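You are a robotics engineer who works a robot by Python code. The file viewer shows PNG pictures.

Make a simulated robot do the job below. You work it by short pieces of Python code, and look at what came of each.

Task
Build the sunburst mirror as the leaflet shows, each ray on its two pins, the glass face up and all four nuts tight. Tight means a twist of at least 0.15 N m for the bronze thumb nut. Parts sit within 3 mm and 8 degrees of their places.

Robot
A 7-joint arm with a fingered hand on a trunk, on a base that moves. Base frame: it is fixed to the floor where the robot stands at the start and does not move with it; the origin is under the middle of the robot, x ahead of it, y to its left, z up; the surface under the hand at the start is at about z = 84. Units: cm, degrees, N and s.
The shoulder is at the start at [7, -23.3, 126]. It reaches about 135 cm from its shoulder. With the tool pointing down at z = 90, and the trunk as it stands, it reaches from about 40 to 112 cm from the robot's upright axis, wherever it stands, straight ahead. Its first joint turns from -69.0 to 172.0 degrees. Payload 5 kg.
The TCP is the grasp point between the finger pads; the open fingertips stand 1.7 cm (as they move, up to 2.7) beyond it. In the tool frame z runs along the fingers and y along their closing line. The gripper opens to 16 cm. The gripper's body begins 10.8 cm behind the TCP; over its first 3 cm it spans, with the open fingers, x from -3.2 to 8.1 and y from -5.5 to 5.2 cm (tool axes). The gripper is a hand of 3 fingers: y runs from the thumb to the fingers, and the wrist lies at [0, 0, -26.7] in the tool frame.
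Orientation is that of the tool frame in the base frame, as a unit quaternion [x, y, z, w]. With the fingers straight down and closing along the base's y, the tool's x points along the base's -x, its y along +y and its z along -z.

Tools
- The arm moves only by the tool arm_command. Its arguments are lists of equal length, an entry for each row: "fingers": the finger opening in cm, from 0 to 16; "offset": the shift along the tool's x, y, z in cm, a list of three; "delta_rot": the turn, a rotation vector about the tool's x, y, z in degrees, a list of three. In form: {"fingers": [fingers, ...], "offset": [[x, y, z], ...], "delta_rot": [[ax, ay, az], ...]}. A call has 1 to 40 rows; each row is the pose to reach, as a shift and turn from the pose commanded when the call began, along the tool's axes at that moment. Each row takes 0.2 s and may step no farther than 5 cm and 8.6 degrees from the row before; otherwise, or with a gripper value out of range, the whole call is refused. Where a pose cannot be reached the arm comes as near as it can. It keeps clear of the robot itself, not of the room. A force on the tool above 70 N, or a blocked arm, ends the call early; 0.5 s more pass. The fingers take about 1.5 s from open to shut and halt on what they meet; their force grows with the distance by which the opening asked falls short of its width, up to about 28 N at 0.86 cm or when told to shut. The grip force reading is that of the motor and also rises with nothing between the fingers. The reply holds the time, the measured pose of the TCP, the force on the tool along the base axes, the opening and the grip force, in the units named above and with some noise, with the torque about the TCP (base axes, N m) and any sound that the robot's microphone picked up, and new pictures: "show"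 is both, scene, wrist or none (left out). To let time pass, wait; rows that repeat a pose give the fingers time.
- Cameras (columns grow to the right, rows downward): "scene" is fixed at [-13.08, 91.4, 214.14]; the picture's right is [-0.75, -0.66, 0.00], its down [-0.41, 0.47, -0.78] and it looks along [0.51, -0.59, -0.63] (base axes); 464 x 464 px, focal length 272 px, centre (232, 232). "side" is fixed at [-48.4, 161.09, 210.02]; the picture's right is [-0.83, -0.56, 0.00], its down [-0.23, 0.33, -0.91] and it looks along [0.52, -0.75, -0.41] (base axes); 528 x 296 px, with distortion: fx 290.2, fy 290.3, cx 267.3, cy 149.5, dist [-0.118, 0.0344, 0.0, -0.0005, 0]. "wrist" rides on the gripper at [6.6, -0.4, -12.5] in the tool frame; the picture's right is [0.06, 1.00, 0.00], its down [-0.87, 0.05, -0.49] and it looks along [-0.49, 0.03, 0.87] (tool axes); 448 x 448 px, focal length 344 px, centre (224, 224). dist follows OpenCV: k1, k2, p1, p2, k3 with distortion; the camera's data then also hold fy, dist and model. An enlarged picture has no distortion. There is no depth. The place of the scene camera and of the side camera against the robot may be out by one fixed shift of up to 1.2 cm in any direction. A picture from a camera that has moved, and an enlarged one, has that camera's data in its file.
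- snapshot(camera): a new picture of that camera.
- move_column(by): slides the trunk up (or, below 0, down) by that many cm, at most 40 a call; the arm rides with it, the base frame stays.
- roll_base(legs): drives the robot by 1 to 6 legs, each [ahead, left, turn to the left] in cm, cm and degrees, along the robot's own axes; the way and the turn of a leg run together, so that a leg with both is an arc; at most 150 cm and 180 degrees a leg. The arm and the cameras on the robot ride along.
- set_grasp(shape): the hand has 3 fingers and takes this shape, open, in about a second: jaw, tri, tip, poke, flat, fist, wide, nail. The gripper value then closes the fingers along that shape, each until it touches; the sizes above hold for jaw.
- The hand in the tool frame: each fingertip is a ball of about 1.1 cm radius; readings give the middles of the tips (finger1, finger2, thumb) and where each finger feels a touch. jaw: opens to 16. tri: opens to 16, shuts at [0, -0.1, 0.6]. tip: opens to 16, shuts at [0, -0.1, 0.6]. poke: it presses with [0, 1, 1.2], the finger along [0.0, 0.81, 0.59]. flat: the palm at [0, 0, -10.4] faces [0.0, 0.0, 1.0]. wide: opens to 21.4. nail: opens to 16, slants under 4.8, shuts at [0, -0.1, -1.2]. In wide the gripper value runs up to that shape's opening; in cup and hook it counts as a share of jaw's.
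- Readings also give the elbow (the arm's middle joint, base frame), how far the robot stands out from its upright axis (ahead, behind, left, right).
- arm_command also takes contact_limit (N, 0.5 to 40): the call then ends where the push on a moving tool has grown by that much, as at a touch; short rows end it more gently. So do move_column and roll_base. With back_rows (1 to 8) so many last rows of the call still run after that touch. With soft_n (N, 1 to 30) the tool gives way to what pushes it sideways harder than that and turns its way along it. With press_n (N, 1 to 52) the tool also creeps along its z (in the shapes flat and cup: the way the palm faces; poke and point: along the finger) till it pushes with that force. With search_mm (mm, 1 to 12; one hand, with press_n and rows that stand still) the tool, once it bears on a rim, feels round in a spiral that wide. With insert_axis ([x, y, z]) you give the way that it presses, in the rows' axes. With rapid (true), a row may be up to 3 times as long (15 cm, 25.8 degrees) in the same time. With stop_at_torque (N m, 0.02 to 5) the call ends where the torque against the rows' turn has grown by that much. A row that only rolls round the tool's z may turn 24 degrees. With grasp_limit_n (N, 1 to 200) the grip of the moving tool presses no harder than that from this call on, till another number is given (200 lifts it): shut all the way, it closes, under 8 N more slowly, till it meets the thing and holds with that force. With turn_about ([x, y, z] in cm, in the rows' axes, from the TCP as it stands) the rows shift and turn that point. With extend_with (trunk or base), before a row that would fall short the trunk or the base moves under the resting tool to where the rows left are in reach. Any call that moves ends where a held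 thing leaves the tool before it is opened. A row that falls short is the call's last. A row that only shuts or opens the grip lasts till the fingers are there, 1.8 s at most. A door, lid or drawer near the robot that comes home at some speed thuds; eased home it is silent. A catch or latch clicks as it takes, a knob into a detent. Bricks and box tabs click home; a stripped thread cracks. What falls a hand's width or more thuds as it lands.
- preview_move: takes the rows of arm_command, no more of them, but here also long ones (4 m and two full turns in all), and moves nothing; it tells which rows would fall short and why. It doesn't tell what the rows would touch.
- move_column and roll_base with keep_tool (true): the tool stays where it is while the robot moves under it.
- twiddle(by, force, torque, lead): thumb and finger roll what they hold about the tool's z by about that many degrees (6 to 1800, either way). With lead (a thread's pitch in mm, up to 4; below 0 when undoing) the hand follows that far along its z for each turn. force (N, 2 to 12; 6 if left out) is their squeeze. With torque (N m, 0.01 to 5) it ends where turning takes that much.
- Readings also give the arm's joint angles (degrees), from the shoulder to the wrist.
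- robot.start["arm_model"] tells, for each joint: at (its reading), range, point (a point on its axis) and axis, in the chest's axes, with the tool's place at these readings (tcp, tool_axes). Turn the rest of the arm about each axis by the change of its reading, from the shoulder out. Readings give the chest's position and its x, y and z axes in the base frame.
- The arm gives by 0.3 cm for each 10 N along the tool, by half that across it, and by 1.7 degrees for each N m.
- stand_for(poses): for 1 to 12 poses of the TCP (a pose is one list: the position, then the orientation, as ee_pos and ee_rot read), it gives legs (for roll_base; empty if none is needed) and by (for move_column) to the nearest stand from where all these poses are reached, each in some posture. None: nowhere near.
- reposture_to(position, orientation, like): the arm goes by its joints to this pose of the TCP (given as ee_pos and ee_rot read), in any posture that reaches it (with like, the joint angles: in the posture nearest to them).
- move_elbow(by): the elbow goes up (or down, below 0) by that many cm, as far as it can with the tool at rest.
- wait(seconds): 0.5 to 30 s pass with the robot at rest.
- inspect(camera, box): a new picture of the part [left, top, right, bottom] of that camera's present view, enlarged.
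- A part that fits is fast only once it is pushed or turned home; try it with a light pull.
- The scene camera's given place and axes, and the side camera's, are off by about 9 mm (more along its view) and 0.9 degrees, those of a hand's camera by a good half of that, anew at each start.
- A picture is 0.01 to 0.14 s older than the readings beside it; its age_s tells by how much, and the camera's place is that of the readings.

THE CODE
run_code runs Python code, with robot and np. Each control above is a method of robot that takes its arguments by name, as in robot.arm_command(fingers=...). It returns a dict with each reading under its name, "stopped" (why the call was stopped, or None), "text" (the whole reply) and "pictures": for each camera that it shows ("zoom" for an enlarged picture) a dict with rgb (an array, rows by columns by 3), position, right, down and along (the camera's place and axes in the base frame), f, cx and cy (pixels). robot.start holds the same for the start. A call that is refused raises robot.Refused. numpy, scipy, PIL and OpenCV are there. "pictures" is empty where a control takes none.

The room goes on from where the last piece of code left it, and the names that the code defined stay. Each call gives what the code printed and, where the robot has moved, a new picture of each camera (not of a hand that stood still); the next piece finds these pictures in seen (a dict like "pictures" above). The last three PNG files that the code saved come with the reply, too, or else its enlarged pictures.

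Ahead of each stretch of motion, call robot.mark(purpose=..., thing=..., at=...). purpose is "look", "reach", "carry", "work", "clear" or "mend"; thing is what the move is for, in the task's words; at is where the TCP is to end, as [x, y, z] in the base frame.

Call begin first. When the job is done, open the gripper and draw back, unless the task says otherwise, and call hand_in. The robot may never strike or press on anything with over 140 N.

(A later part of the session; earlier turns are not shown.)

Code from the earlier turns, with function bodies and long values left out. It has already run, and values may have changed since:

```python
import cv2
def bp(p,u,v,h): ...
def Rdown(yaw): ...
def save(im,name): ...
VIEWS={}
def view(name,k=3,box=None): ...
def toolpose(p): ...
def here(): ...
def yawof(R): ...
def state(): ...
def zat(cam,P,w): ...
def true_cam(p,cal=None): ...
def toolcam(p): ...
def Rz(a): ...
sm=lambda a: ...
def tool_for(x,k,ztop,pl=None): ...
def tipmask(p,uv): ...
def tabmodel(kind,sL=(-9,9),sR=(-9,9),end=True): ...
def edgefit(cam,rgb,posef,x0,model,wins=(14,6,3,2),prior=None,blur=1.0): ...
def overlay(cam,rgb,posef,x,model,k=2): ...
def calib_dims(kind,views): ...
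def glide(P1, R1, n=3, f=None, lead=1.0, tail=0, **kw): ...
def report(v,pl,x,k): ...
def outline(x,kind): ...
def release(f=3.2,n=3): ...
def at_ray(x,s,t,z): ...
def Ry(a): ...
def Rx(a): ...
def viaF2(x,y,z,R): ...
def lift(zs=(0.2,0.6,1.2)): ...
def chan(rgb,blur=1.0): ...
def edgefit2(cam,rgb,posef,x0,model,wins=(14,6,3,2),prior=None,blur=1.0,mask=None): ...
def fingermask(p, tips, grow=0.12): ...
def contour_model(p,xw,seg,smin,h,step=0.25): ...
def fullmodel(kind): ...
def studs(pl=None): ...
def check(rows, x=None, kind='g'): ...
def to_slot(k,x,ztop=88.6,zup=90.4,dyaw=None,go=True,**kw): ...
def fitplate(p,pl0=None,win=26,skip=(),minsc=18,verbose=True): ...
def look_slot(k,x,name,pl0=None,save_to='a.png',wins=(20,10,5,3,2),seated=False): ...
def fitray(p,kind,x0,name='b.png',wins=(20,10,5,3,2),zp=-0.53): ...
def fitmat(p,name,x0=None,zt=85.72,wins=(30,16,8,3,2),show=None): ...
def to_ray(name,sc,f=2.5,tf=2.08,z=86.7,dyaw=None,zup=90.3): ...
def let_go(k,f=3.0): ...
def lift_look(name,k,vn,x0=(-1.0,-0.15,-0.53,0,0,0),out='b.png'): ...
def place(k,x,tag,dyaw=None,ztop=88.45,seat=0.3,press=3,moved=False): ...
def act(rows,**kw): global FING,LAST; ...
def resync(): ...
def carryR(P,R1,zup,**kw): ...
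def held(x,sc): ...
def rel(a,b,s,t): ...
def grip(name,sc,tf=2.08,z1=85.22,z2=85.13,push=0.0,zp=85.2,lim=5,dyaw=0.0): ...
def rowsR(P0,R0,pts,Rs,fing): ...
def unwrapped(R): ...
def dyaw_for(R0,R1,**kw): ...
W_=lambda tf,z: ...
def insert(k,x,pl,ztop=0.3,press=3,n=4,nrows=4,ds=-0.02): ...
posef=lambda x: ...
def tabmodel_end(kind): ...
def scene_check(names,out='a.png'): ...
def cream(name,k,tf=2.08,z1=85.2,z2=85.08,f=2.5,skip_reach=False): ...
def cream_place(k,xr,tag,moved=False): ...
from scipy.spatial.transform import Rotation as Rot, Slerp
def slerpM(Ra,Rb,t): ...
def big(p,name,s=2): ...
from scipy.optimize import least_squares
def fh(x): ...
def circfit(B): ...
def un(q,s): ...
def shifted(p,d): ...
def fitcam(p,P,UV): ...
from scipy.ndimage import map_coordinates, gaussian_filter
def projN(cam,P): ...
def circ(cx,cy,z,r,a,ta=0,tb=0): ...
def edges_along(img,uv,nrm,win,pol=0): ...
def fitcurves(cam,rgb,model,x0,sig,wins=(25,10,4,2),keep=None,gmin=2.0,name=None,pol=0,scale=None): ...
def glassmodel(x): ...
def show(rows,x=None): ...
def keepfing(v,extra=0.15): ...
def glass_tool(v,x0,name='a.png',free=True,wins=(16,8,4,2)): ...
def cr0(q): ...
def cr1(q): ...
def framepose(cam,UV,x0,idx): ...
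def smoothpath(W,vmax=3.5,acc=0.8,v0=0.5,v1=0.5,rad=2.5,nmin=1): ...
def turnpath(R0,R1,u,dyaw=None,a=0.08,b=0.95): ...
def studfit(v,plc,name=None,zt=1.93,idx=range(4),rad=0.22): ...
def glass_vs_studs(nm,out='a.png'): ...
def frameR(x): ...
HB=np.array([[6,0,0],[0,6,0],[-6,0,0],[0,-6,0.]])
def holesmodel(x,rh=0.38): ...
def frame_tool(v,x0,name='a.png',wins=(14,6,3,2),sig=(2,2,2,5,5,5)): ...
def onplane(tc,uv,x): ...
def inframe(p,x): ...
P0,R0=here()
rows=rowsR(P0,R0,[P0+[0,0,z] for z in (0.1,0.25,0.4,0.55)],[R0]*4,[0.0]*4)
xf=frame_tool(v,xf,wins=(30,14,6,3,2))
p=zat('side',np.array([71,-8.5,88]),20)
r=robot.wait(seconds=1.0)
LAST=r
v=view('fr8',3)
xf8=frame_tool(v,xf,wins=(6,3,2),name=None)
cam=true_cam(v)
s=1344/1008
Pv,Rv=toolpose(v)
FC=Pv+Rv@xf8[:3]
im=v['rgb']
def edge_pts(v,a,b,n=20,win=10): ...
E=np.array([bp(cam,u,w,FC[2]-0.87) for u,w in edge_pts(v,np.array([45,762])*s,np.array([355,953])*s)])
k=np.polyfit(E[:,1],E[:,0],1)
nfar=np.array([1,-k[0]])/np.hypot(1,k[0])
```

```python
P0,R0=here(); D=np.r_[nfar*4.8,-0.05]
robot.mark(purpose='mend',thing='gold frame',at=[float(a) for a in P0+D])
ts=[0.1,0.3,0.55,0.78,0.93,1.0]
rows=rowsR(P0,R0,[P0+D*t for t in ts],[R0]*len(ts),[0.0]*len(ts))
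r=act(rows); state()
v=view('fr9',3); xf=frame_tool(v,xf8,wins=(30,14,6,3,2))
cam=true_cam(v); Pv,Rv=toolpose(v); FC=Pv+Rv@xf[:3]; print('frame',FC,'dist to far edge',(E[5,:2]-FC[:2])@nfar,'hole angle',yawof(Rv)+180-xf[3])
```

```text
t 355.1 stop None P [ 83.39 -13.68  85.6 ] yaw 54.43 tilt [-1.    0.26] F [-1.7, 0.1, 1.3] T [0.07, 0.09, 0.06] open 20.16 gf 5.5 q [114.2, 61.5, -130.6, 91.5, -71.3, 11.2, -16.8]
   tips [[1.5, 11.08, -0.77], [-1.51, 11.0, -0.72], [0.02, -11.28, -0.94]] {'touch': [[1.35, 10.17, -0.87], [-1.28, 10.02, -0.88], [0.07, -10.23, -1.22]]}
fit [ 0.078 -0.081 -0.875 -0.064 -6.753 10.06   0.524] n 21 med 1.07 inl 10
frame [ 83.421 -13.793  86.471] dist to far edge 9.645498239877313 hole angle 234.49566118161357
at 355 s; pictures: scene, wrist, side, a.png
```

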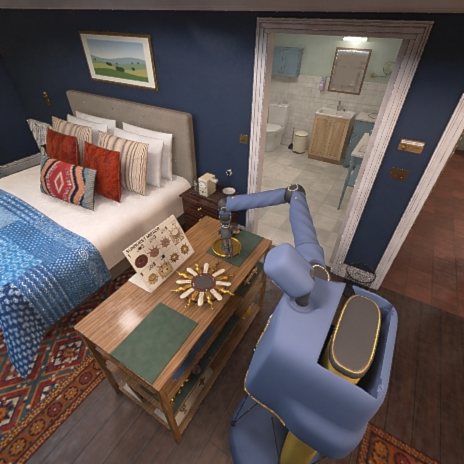

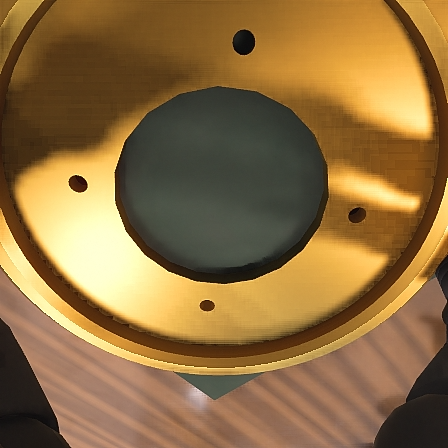

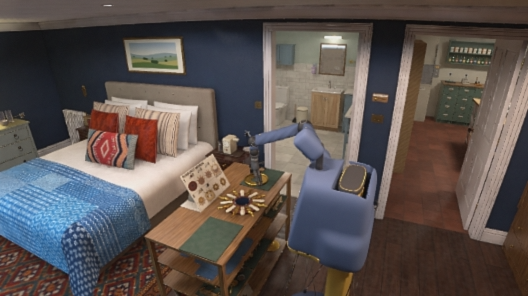

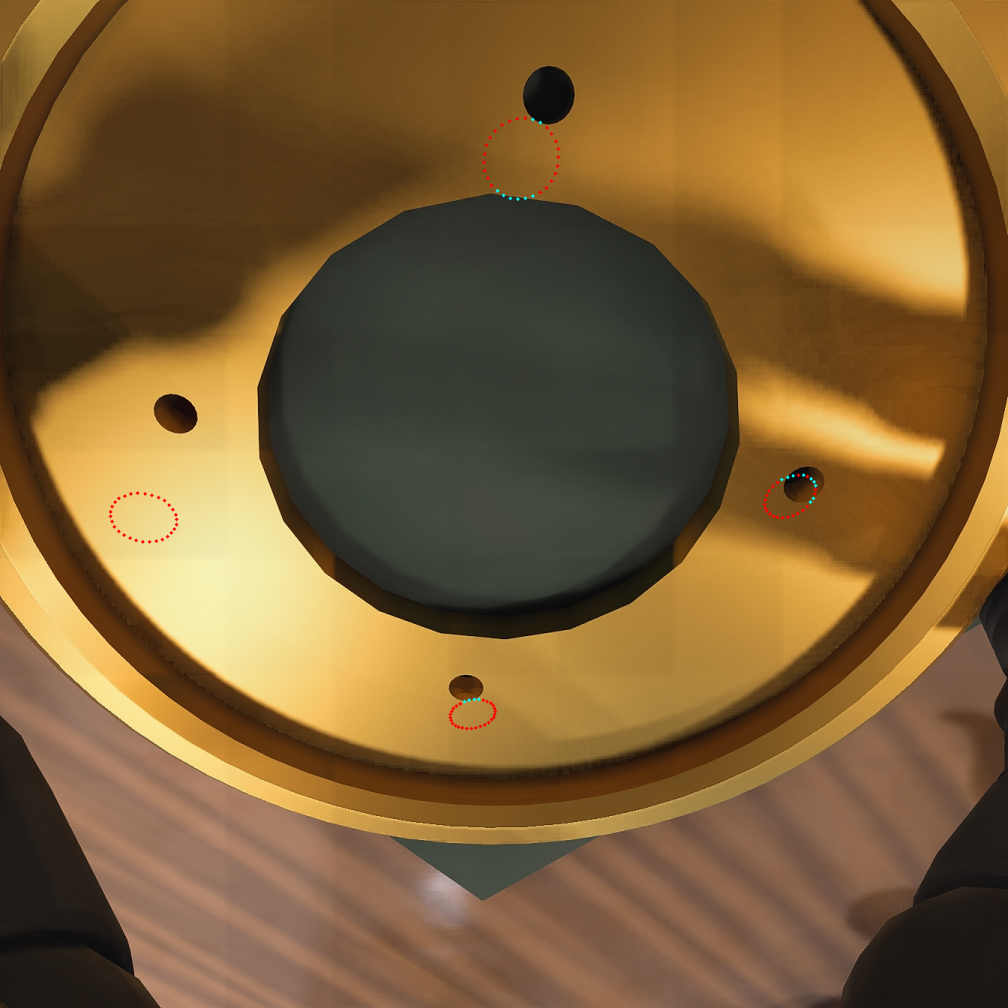

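```python
def frame_from_px(v,px,idx,x0):
    tc=toolcam(v); px=np.array(px,float)*1344/1008
    f=lambda x:np.r_[(projN(tc,HB[idx]@frameR(x).T+x[:3])-px).ravel(),(x-x0)*0.01]
    return least_squares(f,np.array(x0,float)).x
x0=frame_from_px(v,[[548,95],[804,484],[465,687],[175,413]],[0,1,2,3],np.array([1,0,0,3,0,0.]))
xf=frame_tool(v,x0,wins=(8,4,2))
FC=Pv+Rv@xf[:3]; print('frame',FC,'dist to far edge',(E[5,:2]-FC[:2])@nfar,'hole angle',yawof(Rv)+180-xf[3])
print('corner',bp(cam,482*s,900*s,FC[2]-0.87), (bp(cam,482*s,900*s,FC[2]-0.87)[:2]-FC[:2])@nfar)
print('tips',[inframe(p,xf) for p in LAST['fingertips']],'touch',[inframe(p,xf) for p in LAST['touch'] if p is not None])
```

```text
fit [0.801 0.011 0.02  3.242 0.698 0.952 0.391] n 120 med 0.09 inl 120
frame [ 82.91  -14.323  85.583] dist to far edge 10.233482700717628 hole angle 231.18997855296135
corner [91.276 -1.674 84.713] 10.250862597927794
tips [[11.08, 0.98], [11.22, 0.89], [11.33, 0.76]] touch [[10.16, 1.07], [10.21, 1.04], [10.29, 1.06]]
at 355 s; pictures: a.png
```

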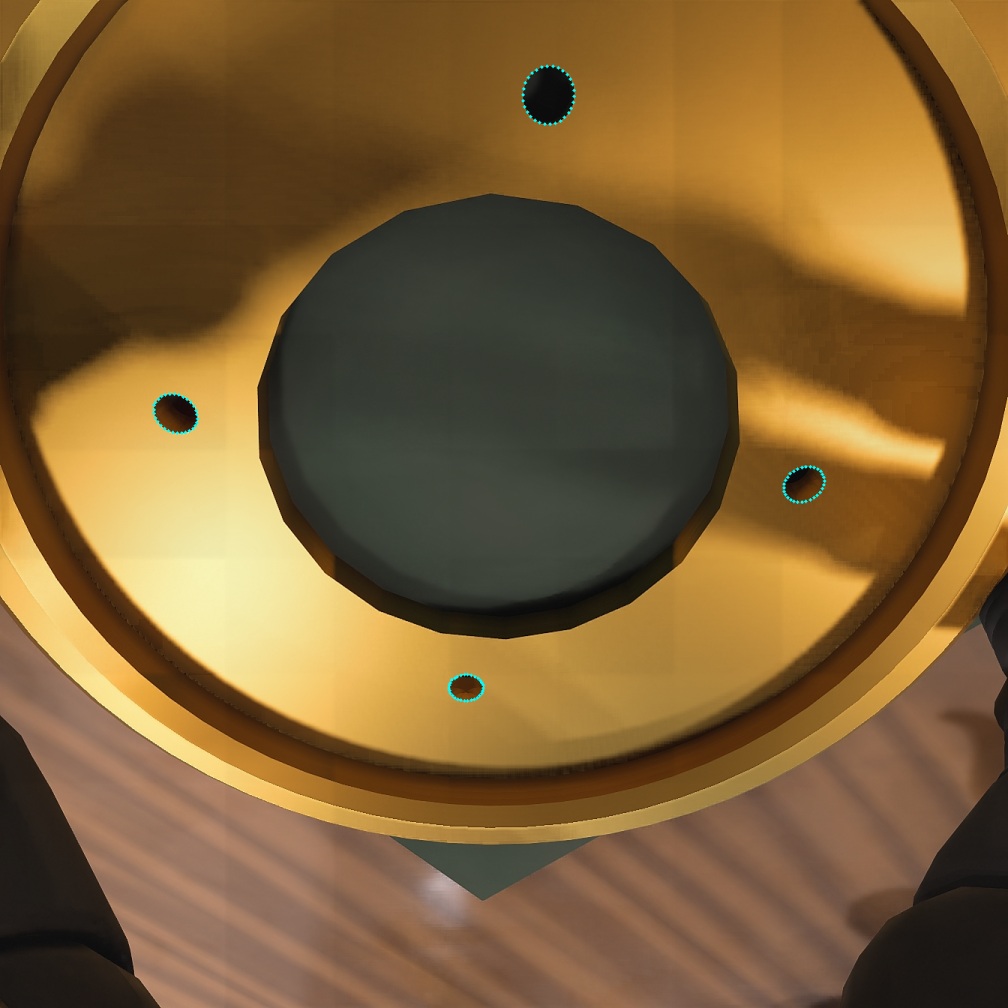

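```python
P0,R0=here(); FCw=FC.copy()
al=17.45; ea=np.array([np.cos(np.radians(al)),np.sin(np.radians(al)),0])
RG=Rdown(al+90).as_matrix()@Rot.from_euler('x',-7.6,degrees=True).as_matrix()
print('tool y',RG[:,1],'tool z',RG[:,2])
Ph=np.r_[FCw[:2],0]+ea*7.25+[0,0,88.3]
Pm=P0*0.45+Ph*0.55; Pm[2]=90.3
Rm=turnpath(R0,RG,np.array([0.5]),a=0,b=1)[0]; Rm=Rdown(yawof(Rm)).as_matrix()
robot.mark(purpose='mend',thing='gold frame',at=[float(a) for a in Ph-[0,0,3.1]])
pts=[P0,P0+[0,0,0.5],P0+[0,0,1.9]]+[P0+(Pm-P0)*np.array([t,t,0])+[0,0,(Pm[2]-P0[2])*k] for t,k in ((0.2,0.7),(0.55,0.9),(0.85,1),(1,1))]
Rs=[R0]*3+[slerpM(R0,Rm,t) for t in (0.25,0.53,0.8,1)]
rows=rowsR(P0,R0,pts,Rs,[21.4]*7); show(rows)
r=act(rows,grasp_limit_n=200); state()
r=robot.set_grasp(shape='nail'); LAST=r; FING=16.0; state()
P0,R0=here()
ts=[0.2,0.42,0.64,0.84,0.95,1,1]; zz=[0,0,0.05,0.25,0.6,0.9,1]
pts=[np.r_[(P0+(Ph-P0)*t)[:2],P0[2]+(Ph[2]-P0[2])*k] for t,k in zip(ts,zz)]
rows=rowsR(P0,R0,pts,[slerpM(R0,RG,t) for t in ts],[14,12,10,8.2,6.9,6.15,6.15])
r=act(rows); state()
v=view('fr10',3); save(cv2.resize(v['rgb'],(1008,1008),interpolation=cv2.INTER_AREA),'a.png')
p=zat('side',np.array(LAST['ee_pos'])+np.array([0,0,1]),36); big(p,'b.png',2)
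```

```text
tool y [-0.946 -0.297  0.132] tool z [-0.126 -0.04  -0.991]
[ 83.39 -13.68  85.6 ] 54.4 21.4
[ 83.39 -13.68  86.1 ] 54.4 21.4
[ 83.39 -13.68  87.5 ] 54.4 21.4
[ 84.09 -13.51  88.89] 61.1 21.4
[ 85.33 -13.22  89.83] 68.5 21.4
[ 86.4  -12.96  90.3 ] 75.6 21.4
[ 86.93 -12.84  90.3 ] 80.9 21.4
t 357.5 stop None P [ 86.94 -12.83  90.24] yaw 80.94 tilt [0.27 0.17] F [0.5, -0.8, 0.4] T [0.04, 0.0, 0.0] open 21.36 gf 0.1 q [117.3, 58.3, -131.7, 87.9, -72.1, 14.2, -44.3]
   tips [[1.47, 11.82, -1.22], [-1.43, 11.91, -1.24], [-0.07, -11.92, -1.5]] {}
t 358.4 stop None P [ 86.88 -12.84  90.25] yaw 80.84 tilt [0.32 0.24] F [-0.2, 1.0, -0.5] T [0.03, -0.02, -0.03] open 16.02 gf 0.0 q [117.3, 58.4, -131.7, 88.0, -72.0, 14.1, -44.0]
   tips [[1.48, 9.2, 0.55], [-1.53, 9.24, 0.59], [0.02, -9.38, 0.52]] {}
t 360.3 stop None P [ 89.86 -12.14  88.56] yaw 107.31 tilt [-7.3 -2.4] F [-1.0, 0.0, -0.3] T [0.01, -0.01, -0.01] open 6.62 gf 10.2 q [114.1, 48.1, -137.2, 76.5, -73.3, 23.8, -73.8]
   tips [[1.51, 4.09, -0.1], [-1.53, 4.09, -0.08], [0.05, -4.81, 0.41]] {}
at 360 s; pictures: scene, wrist, side, a.png, b.png
```

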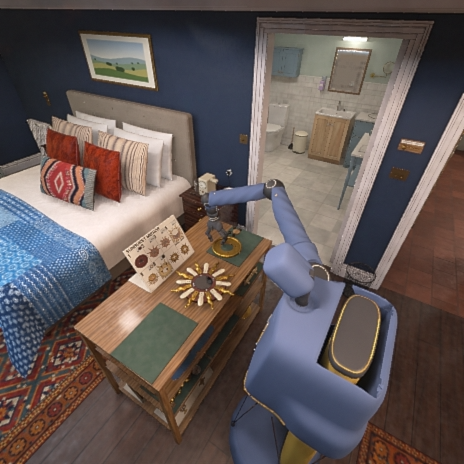

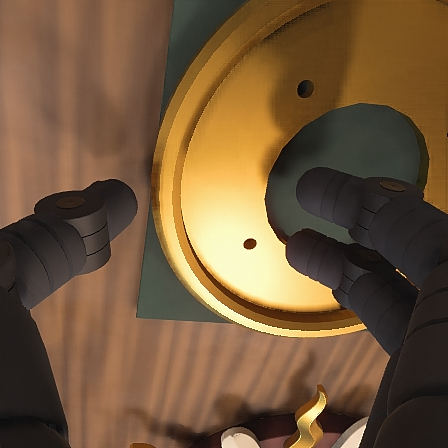

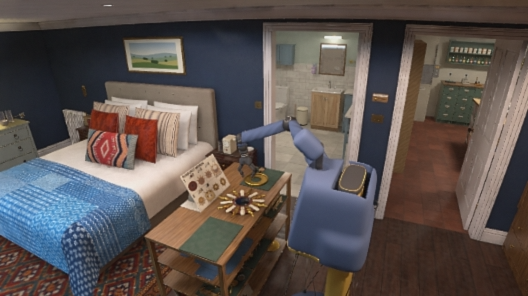

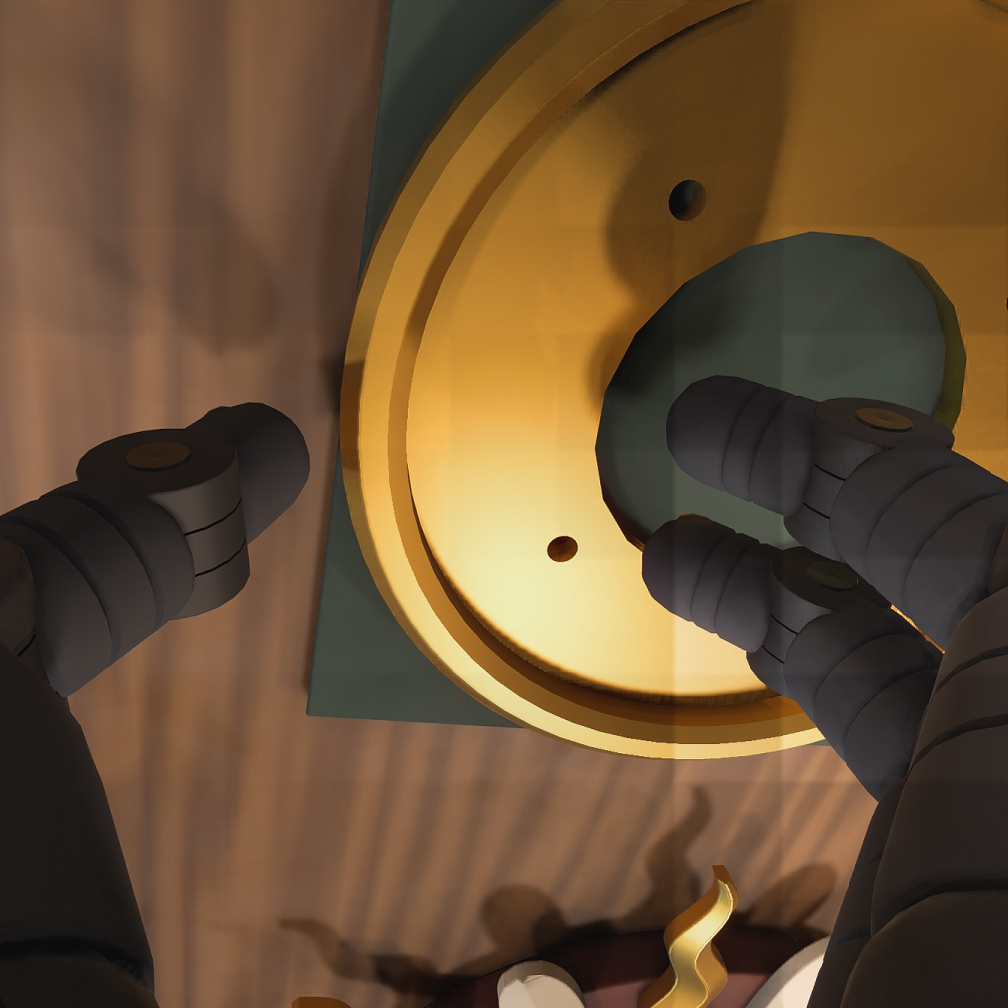

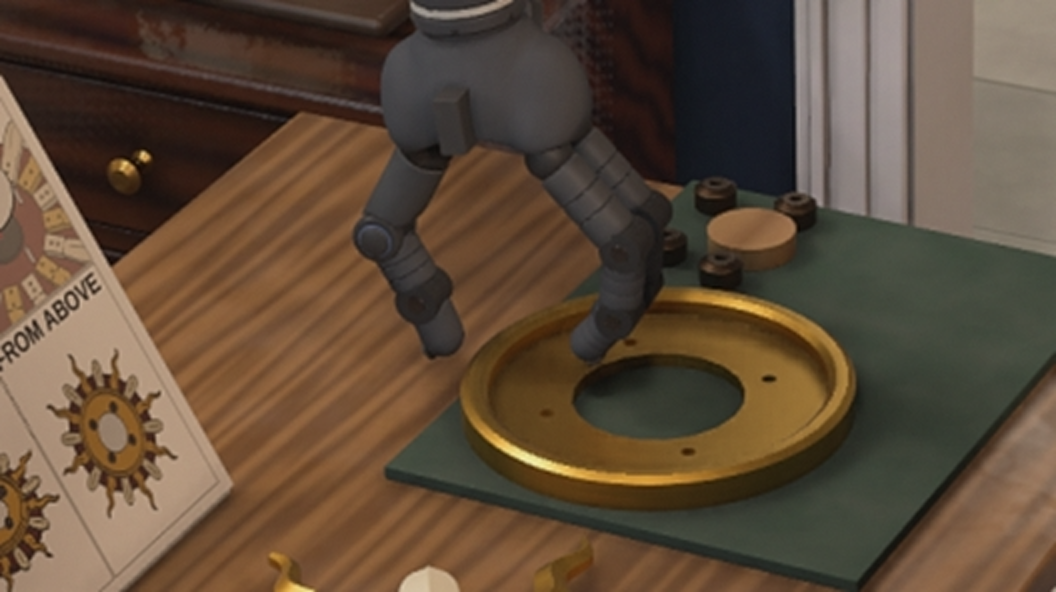

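```python
print(VIEWS['fr10'].get('tips'))
r=robot.snapshot(camera='wrist'); print(r['text'][:900])
```

```text
[[ 1.51  4.09 -0.1 ]
 [-1.53  4.09 -0.08]
 [ 0.05 -4.81  0.41]]
taken
at 360 s; pictures: none, as the robot has not moved
```

```python
v=view('fr11',3)
A3=np.radians(np.arange(0,360,2.))
def ringmodel(x):
    Rf=frameR(x); P,Q=holesmodel(x,0.39)
    out=[P];outq=[Q]
    for r_,h in ((9.91,1.04),(9.31,1.05)):
        out.append(np.stack([r_*np.cos(A3),r_*np.sin(A3),-h+0*A3],1)@Rf.T+x[:3]); outq.append(np.stack([r_*np.cos(A3+.004),r_*np.sin(A3+.004),-h+0*A3],1)@Rf.T+x[:3])
    return np.concatenate(out),np.concatenate(outq)
def keepdark(v):
    g=v['rgb'].astype(float); sat=(g.max(2)-g.min(2)); m=((sat<22)&(g[...,0]>=g[...,1]-3)&(g.max(2)<120)).astype(np.uint8)
    m=cv2.morphologyEx(m,cv2.MORPH_OPEN,np.ones((41,41),np.uint8)); m=cv2.dilate(m,np.ones((25,25),np.uint8))
    def keep(P,uv):
        u=np.clip(np.round(uv[:,0]).astype(int),0,m.shape[1]-1); w=np.clip(np.round(uv[:,1]).astype(int),0,m.shape[0]-1); return m[w,u]==0
    return keep
def ring_tool(v,x0,name='a.png',wins=(10,5,3,2)):
    return fitcurves(toolcam(v),v['rgb'],ringmodel,x0[:6],[1,1,1,5,3,3],wins=wins,name=name,keep=keepdark(v))
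Pv,Rv=toolpose(v); c_t=Rv.T@(FCw-Pv); print('predicted',c_t)
x0=np.r_[c_t,56.1,0.5,7.6]
print(projN(toolcam(v),HB@frameR(x0).T+x0[:3])*1008/1344)
im=v['rgb'].copy(); tc=toolcam(v)
for T in np.array(v['tips']):
    q=projN(tc,T[None])[0]; cv2.circle(im,(int(q[0]),int(q[1])),int(tc['f']*1.05/((T-np.array(tc['position']))@np.array(tc['along']))),(0,255,0),1)
save(cv2.resize(im,(1008,1008),interpolation=cv2.INTER_AREA),'b.png')
```

```text
predicted [0.015 6.816 3.925]
[[1019.116  296.916]
 [ 848.147  592.899]
 [ 562.843  546.163]
 [ 686.073  200.799]]
at 360 s; pictures: b.png
```

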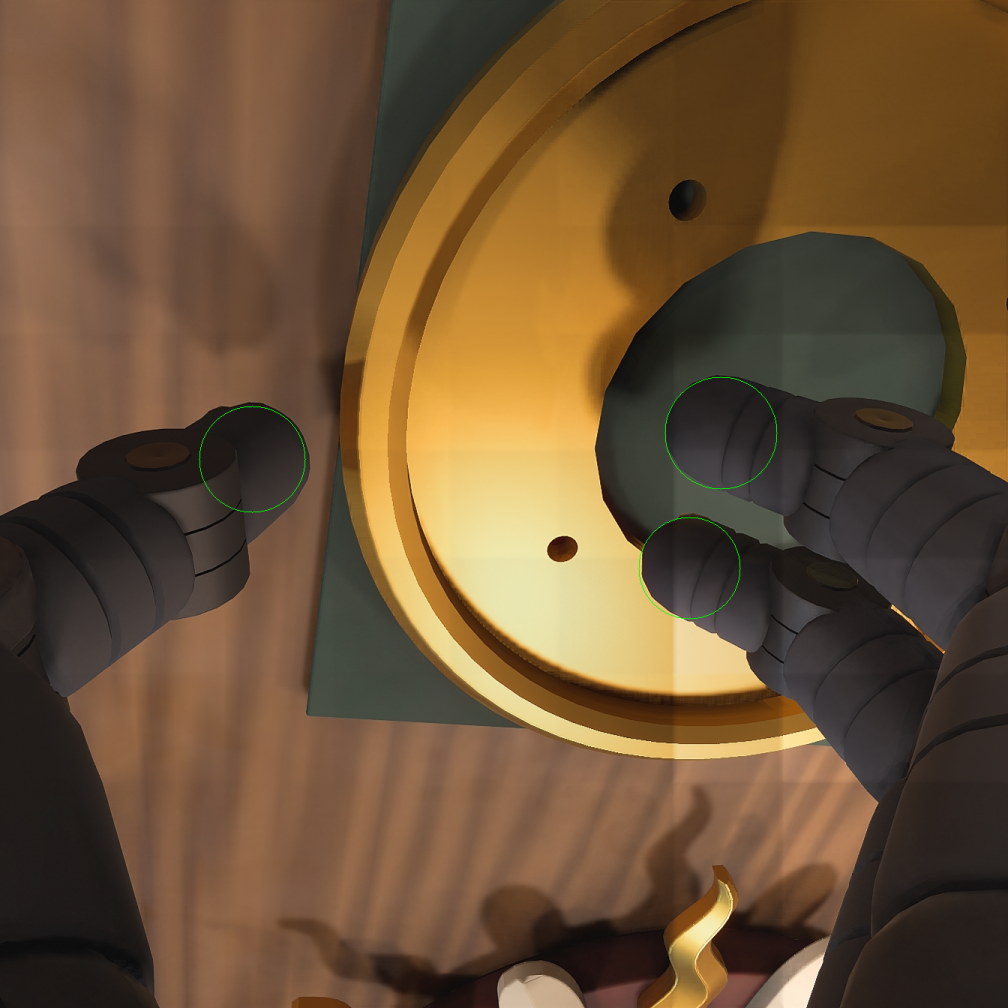

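```python
xf=ring_tool(v,x0)
def sect(p,x):
    q=frameR(x).T@(np.array(p,float)-x[:3]); return [round(float(np.hypot(q[0],q[1])),2),round(float(0.86-q[2]),2)]
def secrep(x):
    print('  (radius, height over frame bottom) tips',[sect(p,x) for p in LAST['fingertips']],'touch',[sect(p,x) if p is not None else None for p in (LAST.get('touch') or [])])
secrep(xf)
P0,R0=here()
d=R0@np.array([xf[0],0,0]); d[2]=0
rows=rowsR(P0,R0,[P0+d*t-[0,0,z] for t,z in ((0.5,0.15),(1,0.35),(1,0.6),(1,0.8))],[R0]*4,[6.15]*4)
r=act(rows,contact_limit=5); state()
v=view('fr12',3); xf=ring_tool(v,xf+np.array([-xf[0],0.1,-0.79,0,0,0])); secrep(xf)
```

```text
fit [ 0.032  6.785  3.751 56.352  0.726  7.805] n 227 med 0.28 inl 212
  (radius, height over frame bottom) tips [[3.5, 4.33], [3.57, 4.27], [11.94, 2.6]] touch []
t 361.6 stop None P [ 89.9  -12.2   87.71] yaw 107.20 tilt [-7.34 -2.38] F [-0.7, 0.1, -0.2] T [-0.01, -0.02, 0.02] open 6.11 gf 0.1 q [113.4, 48.2, -137.0, 76.4, -72.8, 23.5, -73.6]
   tips [[1.51, 4.09, -0.1], [-1.52, 4.13, -0.12], [0.06, -4.33, -0.3]] {}
fit [-0.005  6.848  2.874 56.341  0.795  7.824] n 226 med 0.3 inl 207
  (radius, height over frame bottom) tips [[3.47, 3.45], [3.47, 3.43], [11.51, 2.48]] touch []
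at 362 s; pictures: scene, wrist, side, a.png
```

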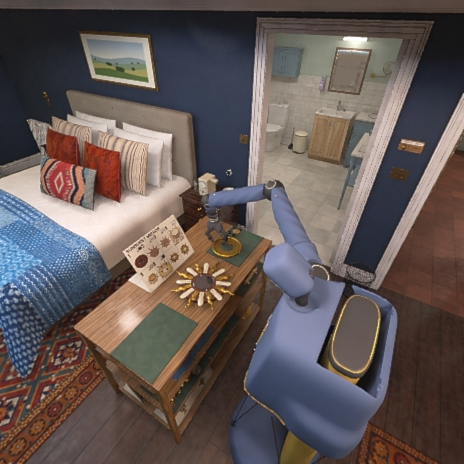

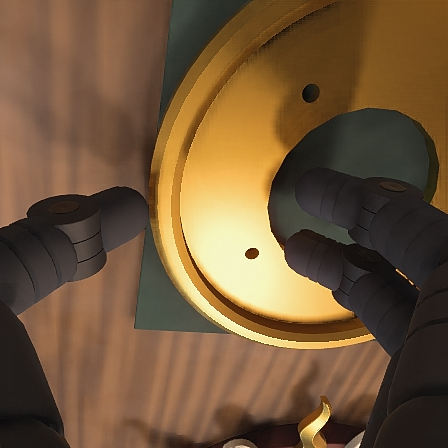

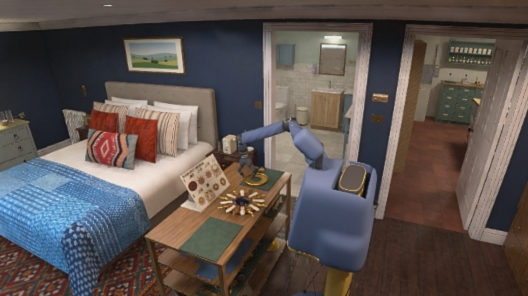

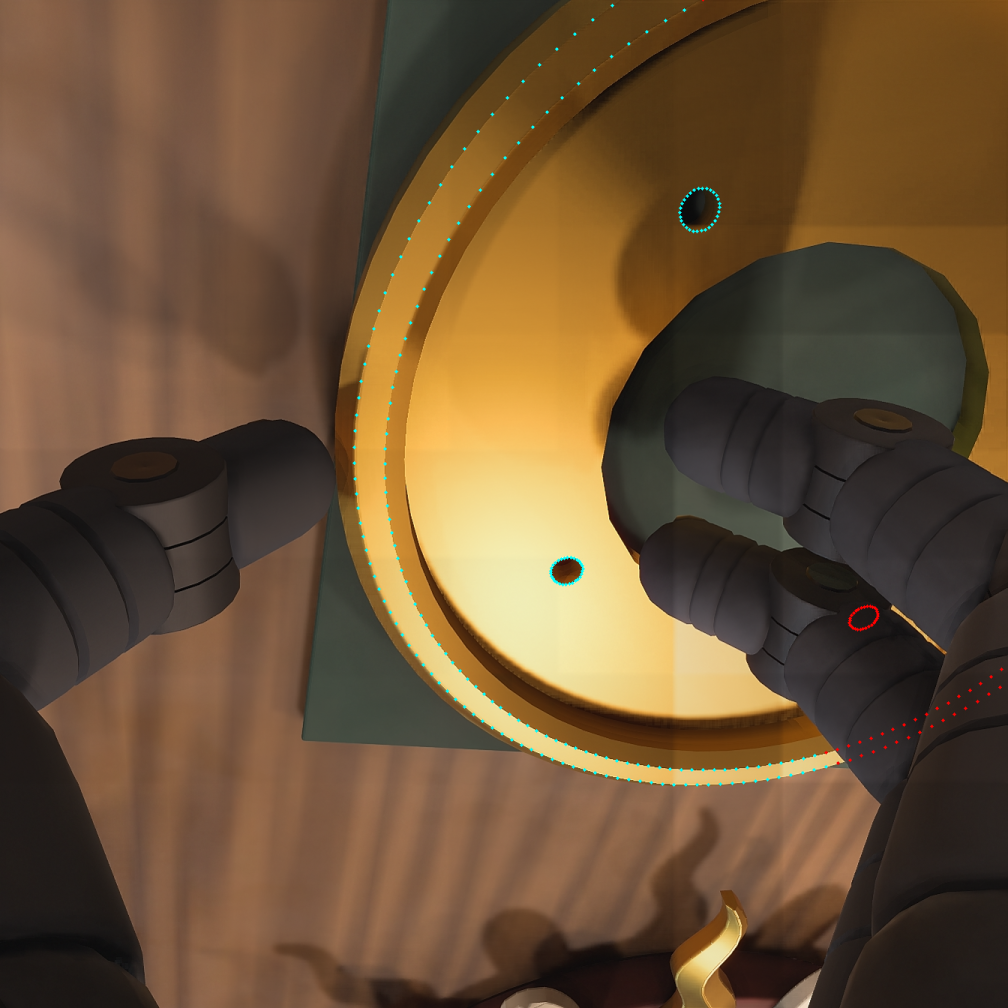

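```python
P0,R0=here()
zs=[0.2,0.7,1.15,1.45,1.7,1.9]
rows=rowsR(P0,R0,[P0+ea*0.25-[0,0,z] for z in zs],[R0]*len(zs),[6.15]*len(zs))
r=act(rows,contact_limit=3.5); state()
v=view('fr13',3); xf=ring_tool(v,xf+np.array([0,0.25+0.22,-1.65,0,0,0]),wins=(20,10,5,3,2)); secrep(xf)
```

```text
t 363.1 stop None P [ 90.19 -12.18  85.76] yaw 107.28 tilt [-7.32 -2.43] F [0.5, 0.0, 0.0] T [0.01, 0.0, 0.02] open 6.11 gf 0.0 q [111.7, 47.9, -136.8, 75.7, -71.6, 23.1, -73.5]
   tips [[1.51, 4.09, -0.1], [-1.52, 4.13, -0.12], [0.06, -4.33, -0.3]] {}
fit [-0.048  7.326  1.075 56.353  0.765  7.807] n 223 med 0.31 inl 212
  (radius, height over frame bottom) tips [[3.7, 1.61], [3.64, 1.59], [11.73, 0.64]] touch []
at 363 s; pictures: scene, wrist, side, a.png
```

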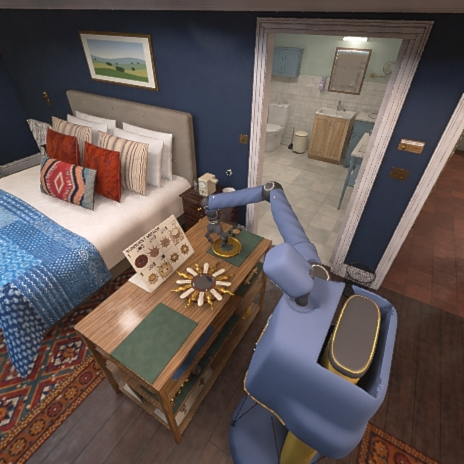

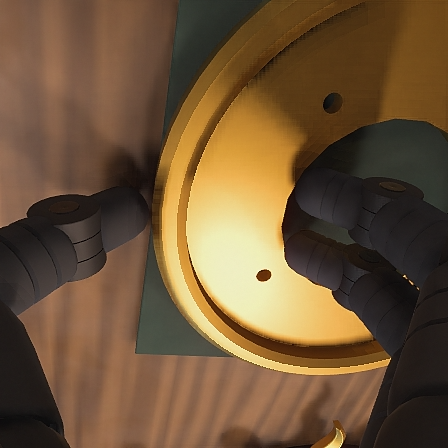

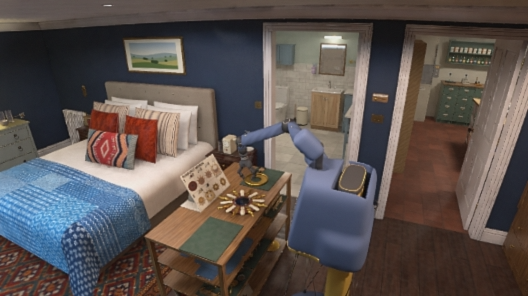

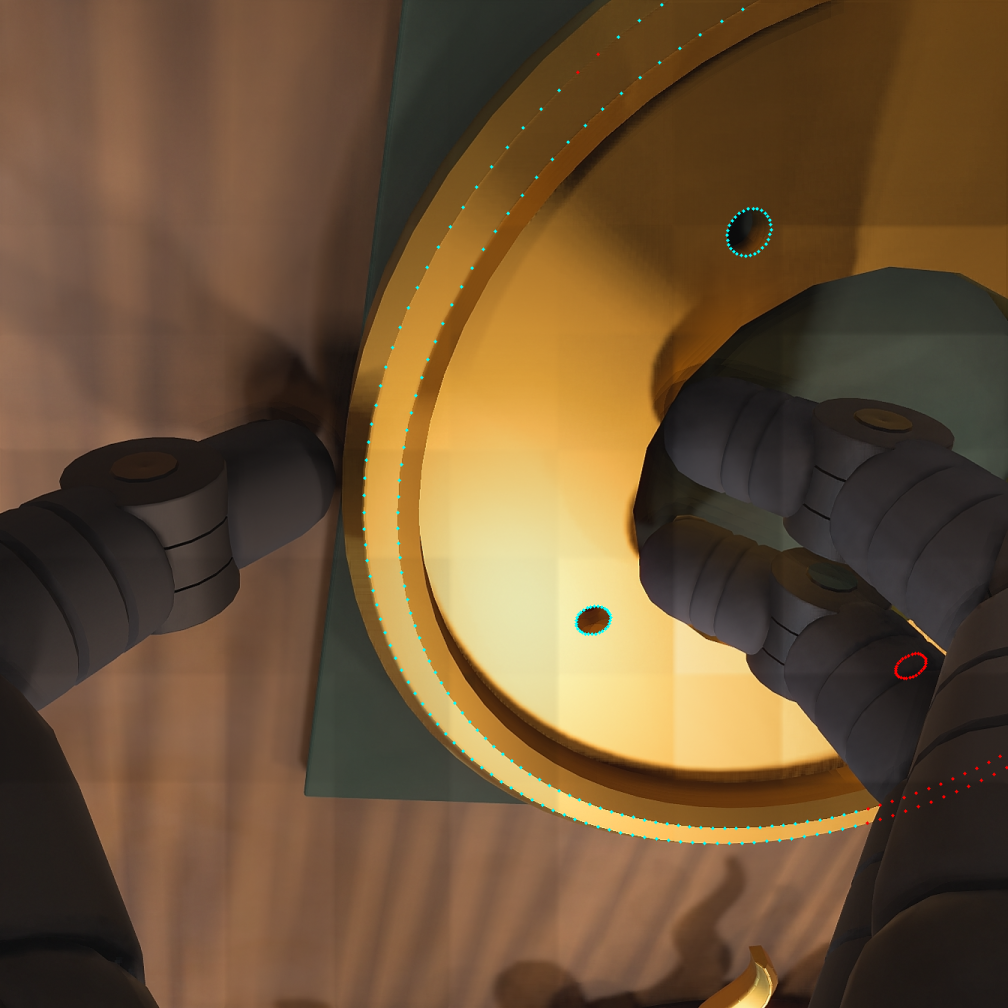

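```python
P0,R0=here()
R1=R0@Rot.from_euler('x',-1.0,degrees=True).as_matrix()
zs=[0.08,0.22,0.36,0.5]
rows=rowsR(P0,R0,[P0-[0,0,z] for z in zs],[slerpM(R0,R1,0.5),R1,R1,R1],[5.75,5.75,5.35,5.35])
r=act(rows); state()
v=view('fr14',3); xf=ring_tool(v,xf+np.array([0,0.07,-0.37,0,0,1.0]),wins=(20,10,5,3,2)); secrep(xf)
p=zat('side',np.array(LAST['ee_pos'])+np.array([0,0,1]),22); big(p,'b.png',2)
```

```text
t 364.1 stop None P [ 90.08 -11.98  85.52] yaw 107.26 tilt [-8.05 -2.82] F [-1.6, 0.1, 5.2] T [-0.02, 0.06, 0.0] open 5.78 gf 4.6 q [111.0, 47.2, -136.9, 74.7, -72.0, 23.6, -73.8]
   tips [[1.55, 3.74, -0.37], [-1.52, 3.82, -0.36], [-0.01, -3.8, -0.61]] {'touch': [[1.64, 3.3, 0.29], [-1.65, 3.27, 0.29], [-0.25, -3.19, 0.41]]}
fit [ 0.011  7.321  0.8   56.36   0.953  8.635] n 221 med 0.27 inl 209
  (radius, height over frame bottom) tips [[4.02, 1.5], [3.95, 1.46], [11.21, 0.58]] touch [[4.37, 0.79], [4.41, 0.73], [10.45, -0.34]]
at 364 s; pictures: scene, wrist, side, a.png, b.png
```

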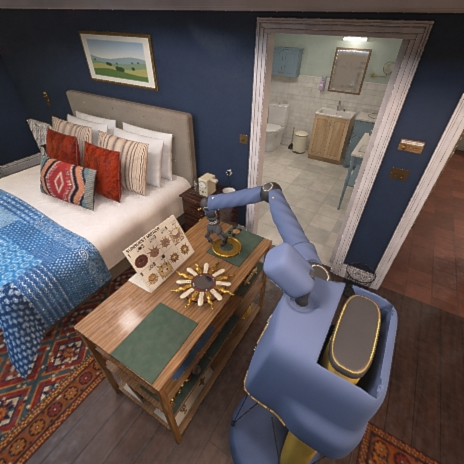

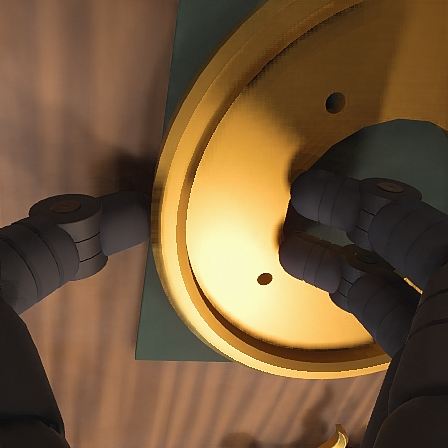

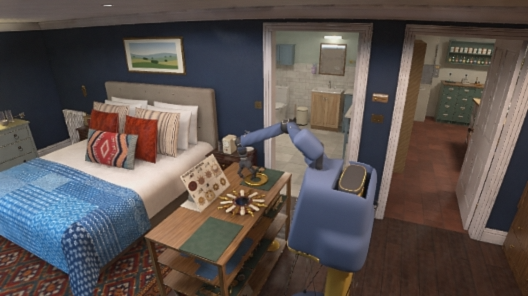

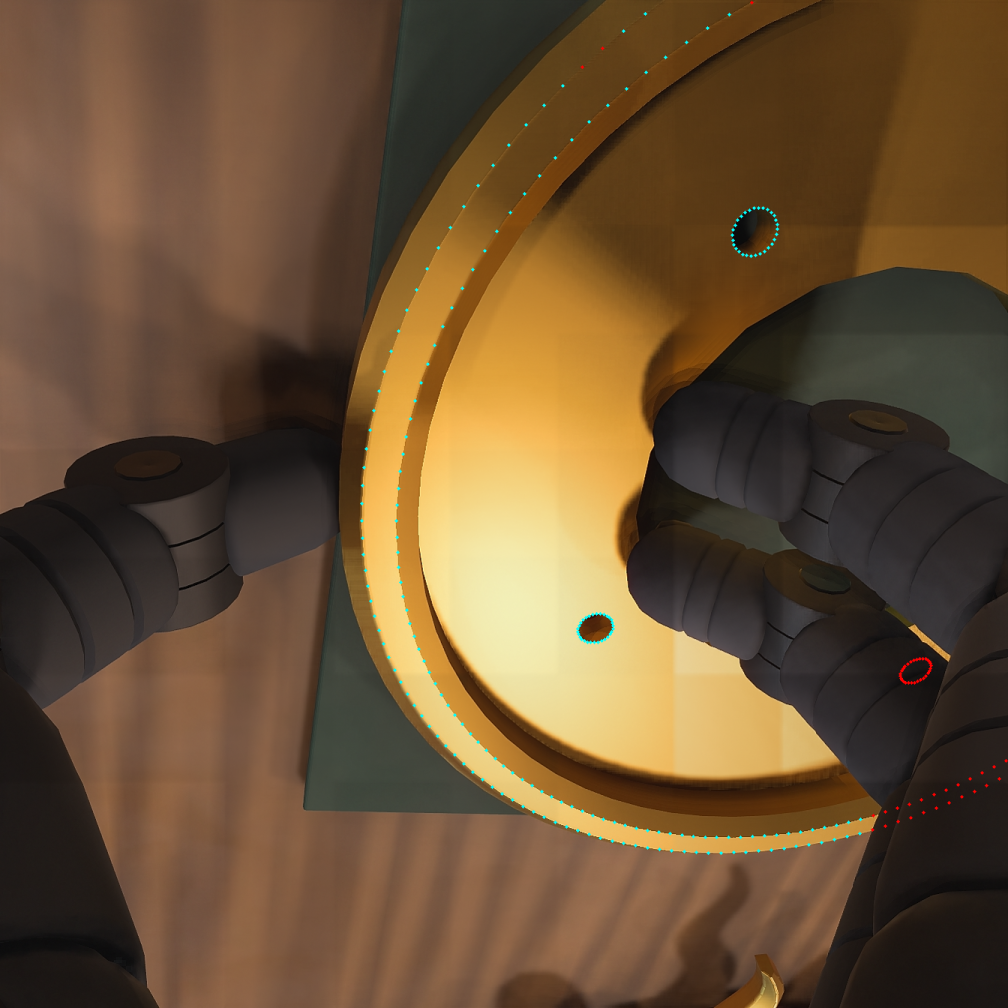

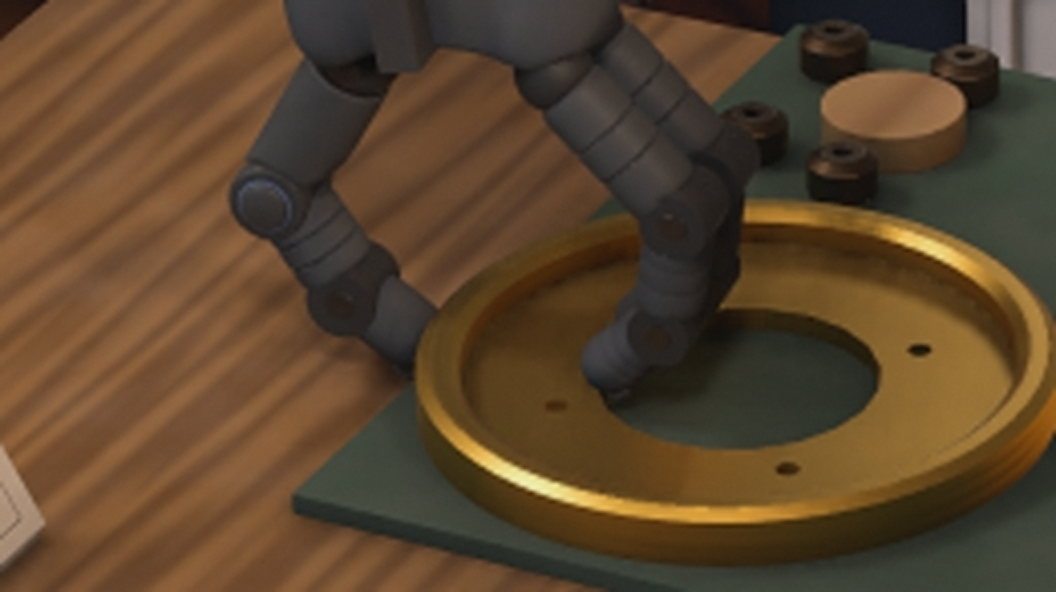

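```python
P0,R0=here()
rows=rowsR(P0,R0,[P0-[0,0,z] for z in (0.04,0.08,0.1,0.1)],[R0]*4,[4.9,4.3,0,0])
r=act(rows,grasp_limit_n=200); state()
v=view('fr15',3); xf=ring_tool(v,xf+np.array([0,0,-0.25,0,0,0]),wins=(20,10,5,3,2)); secrep(xf)
p=zat('side',np.array(LAST['ee_pos'])+np.array([0,0,1]),22); big(p,'b.png',2)
```

```text
t 365.1 stop None P [ 90.16 -12.23  85.36] yaw 107.23 tilt [-8.21 -2.79] F [-0.6, -0.2, 6.1] T [-0.04, 0.03, 0.0] open 5.76 gf 4.8 q [110.9, 47.1, -136.9, 74.5, -72.1, 23.8, -74.0]
   tips [[1.55, 3.74, -0.37], [-1.5, 3.78, -0.51], [-0.01, -3.8, -0.61]] {'touch': [[1.7, 3.2, 0.22], [-1.73, 3.13, 0.18], [-0.28, -3.28, 0.35]]}
fit [ 0.012  7.303  0.801 56.383  0.856  8.828] n 225 med 0.3 inl 214
  (radius, height over frame bottom) tips [[4.0, 1.49], [3.99, 1.59], [11.19, 0.55]] touch [[4.47, 0.83], [4.56, 0.81], [10.53, -0.32]]
at 365 s; pictures: scene, wrist, side, a.png, b.png
```

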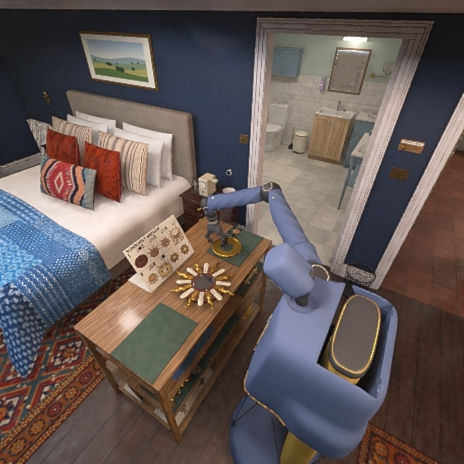

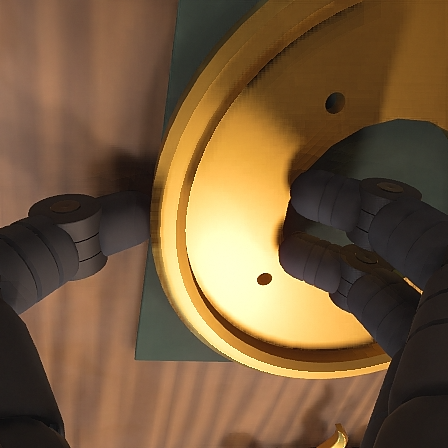

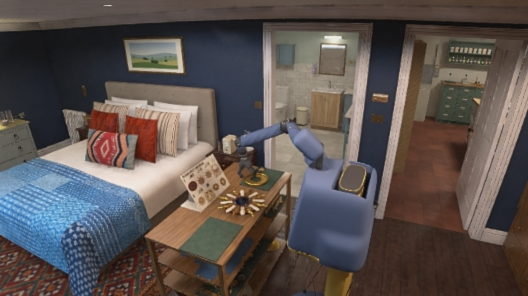

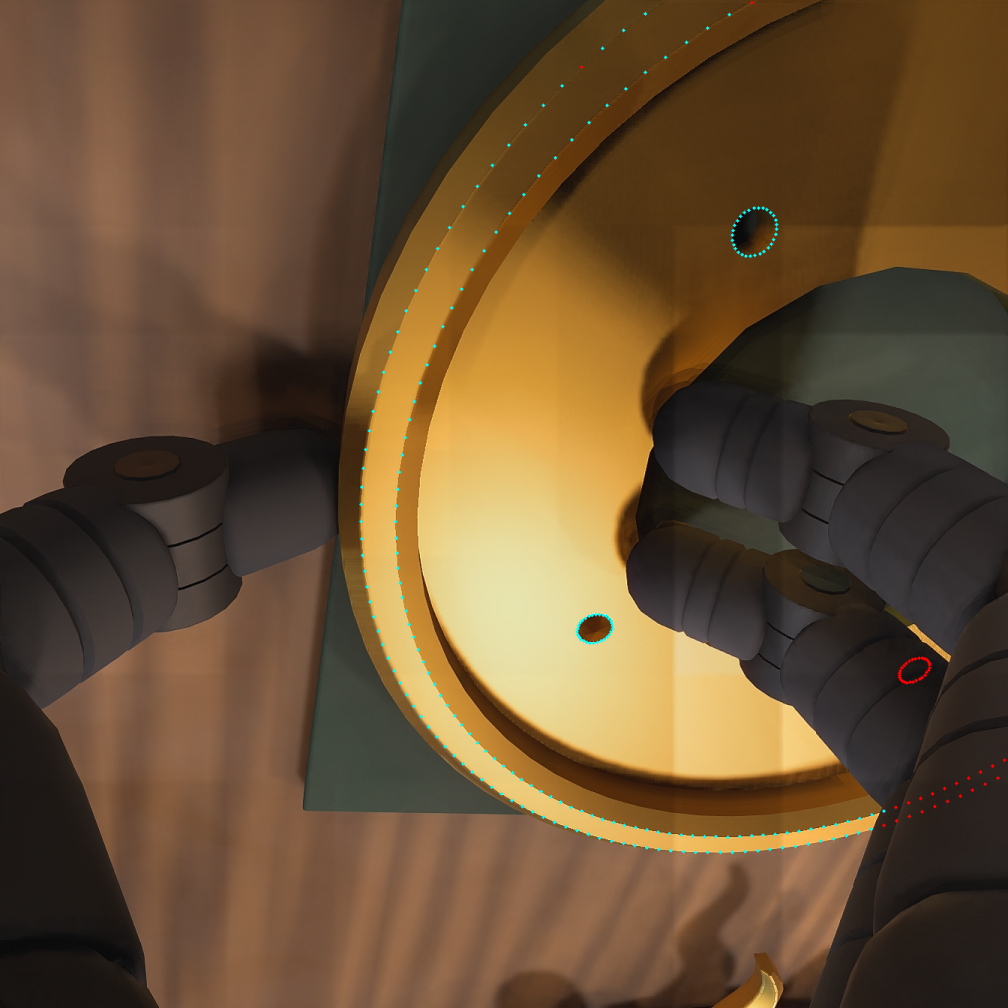

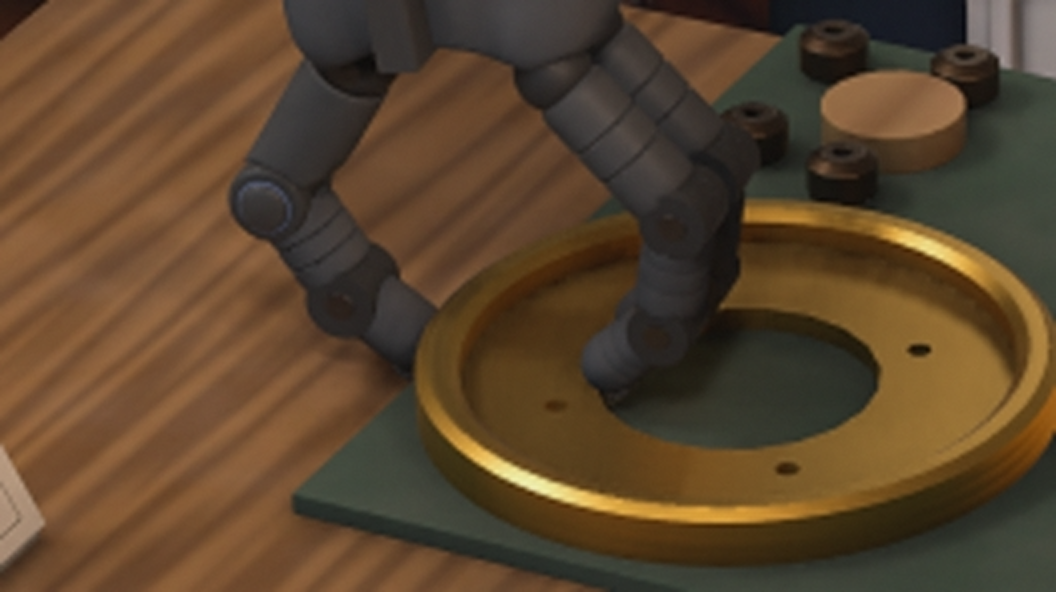

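```python
print(LAST['text']); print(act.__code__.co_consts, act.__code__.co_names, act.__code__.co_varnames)
```

```text
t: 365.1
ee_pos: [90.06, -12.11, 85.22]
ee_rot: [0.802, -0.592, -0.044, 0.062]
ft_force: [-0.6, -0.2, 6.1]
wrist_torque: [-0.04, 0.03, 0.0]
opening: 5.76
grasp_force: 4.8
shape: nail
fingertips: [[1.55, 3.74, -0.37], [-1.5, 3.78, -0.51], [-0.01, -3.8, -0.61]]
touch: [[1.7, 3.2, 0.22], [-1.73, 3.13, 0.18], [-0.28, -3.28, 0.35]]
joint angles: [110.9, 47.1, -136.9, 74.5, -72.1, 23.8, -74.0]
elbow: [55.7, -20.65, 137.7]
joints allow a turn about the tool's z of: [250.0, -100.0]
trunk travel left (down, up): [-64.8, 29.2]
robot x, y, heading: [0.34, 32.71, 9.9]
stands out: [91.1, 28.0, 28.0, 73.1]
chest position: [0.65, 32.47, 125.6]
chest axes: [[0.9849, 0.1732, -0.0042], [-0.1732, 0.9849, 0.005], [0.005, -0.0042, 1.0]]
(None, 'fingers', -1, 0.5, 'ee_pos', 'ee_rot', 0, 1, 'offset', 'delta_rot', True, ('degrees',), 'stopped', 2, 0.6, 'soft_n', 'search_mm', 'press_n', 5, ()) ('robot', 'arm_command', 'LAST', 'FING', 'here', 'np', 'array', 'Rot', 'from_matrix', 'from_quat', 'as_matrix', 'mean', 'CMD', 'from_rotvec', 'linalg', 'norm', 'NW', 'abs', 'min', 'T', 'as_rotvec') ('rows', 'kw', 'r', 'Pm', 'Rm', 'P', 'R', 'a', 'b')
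at 365 s; pictures: none, as the robot has not moved
```

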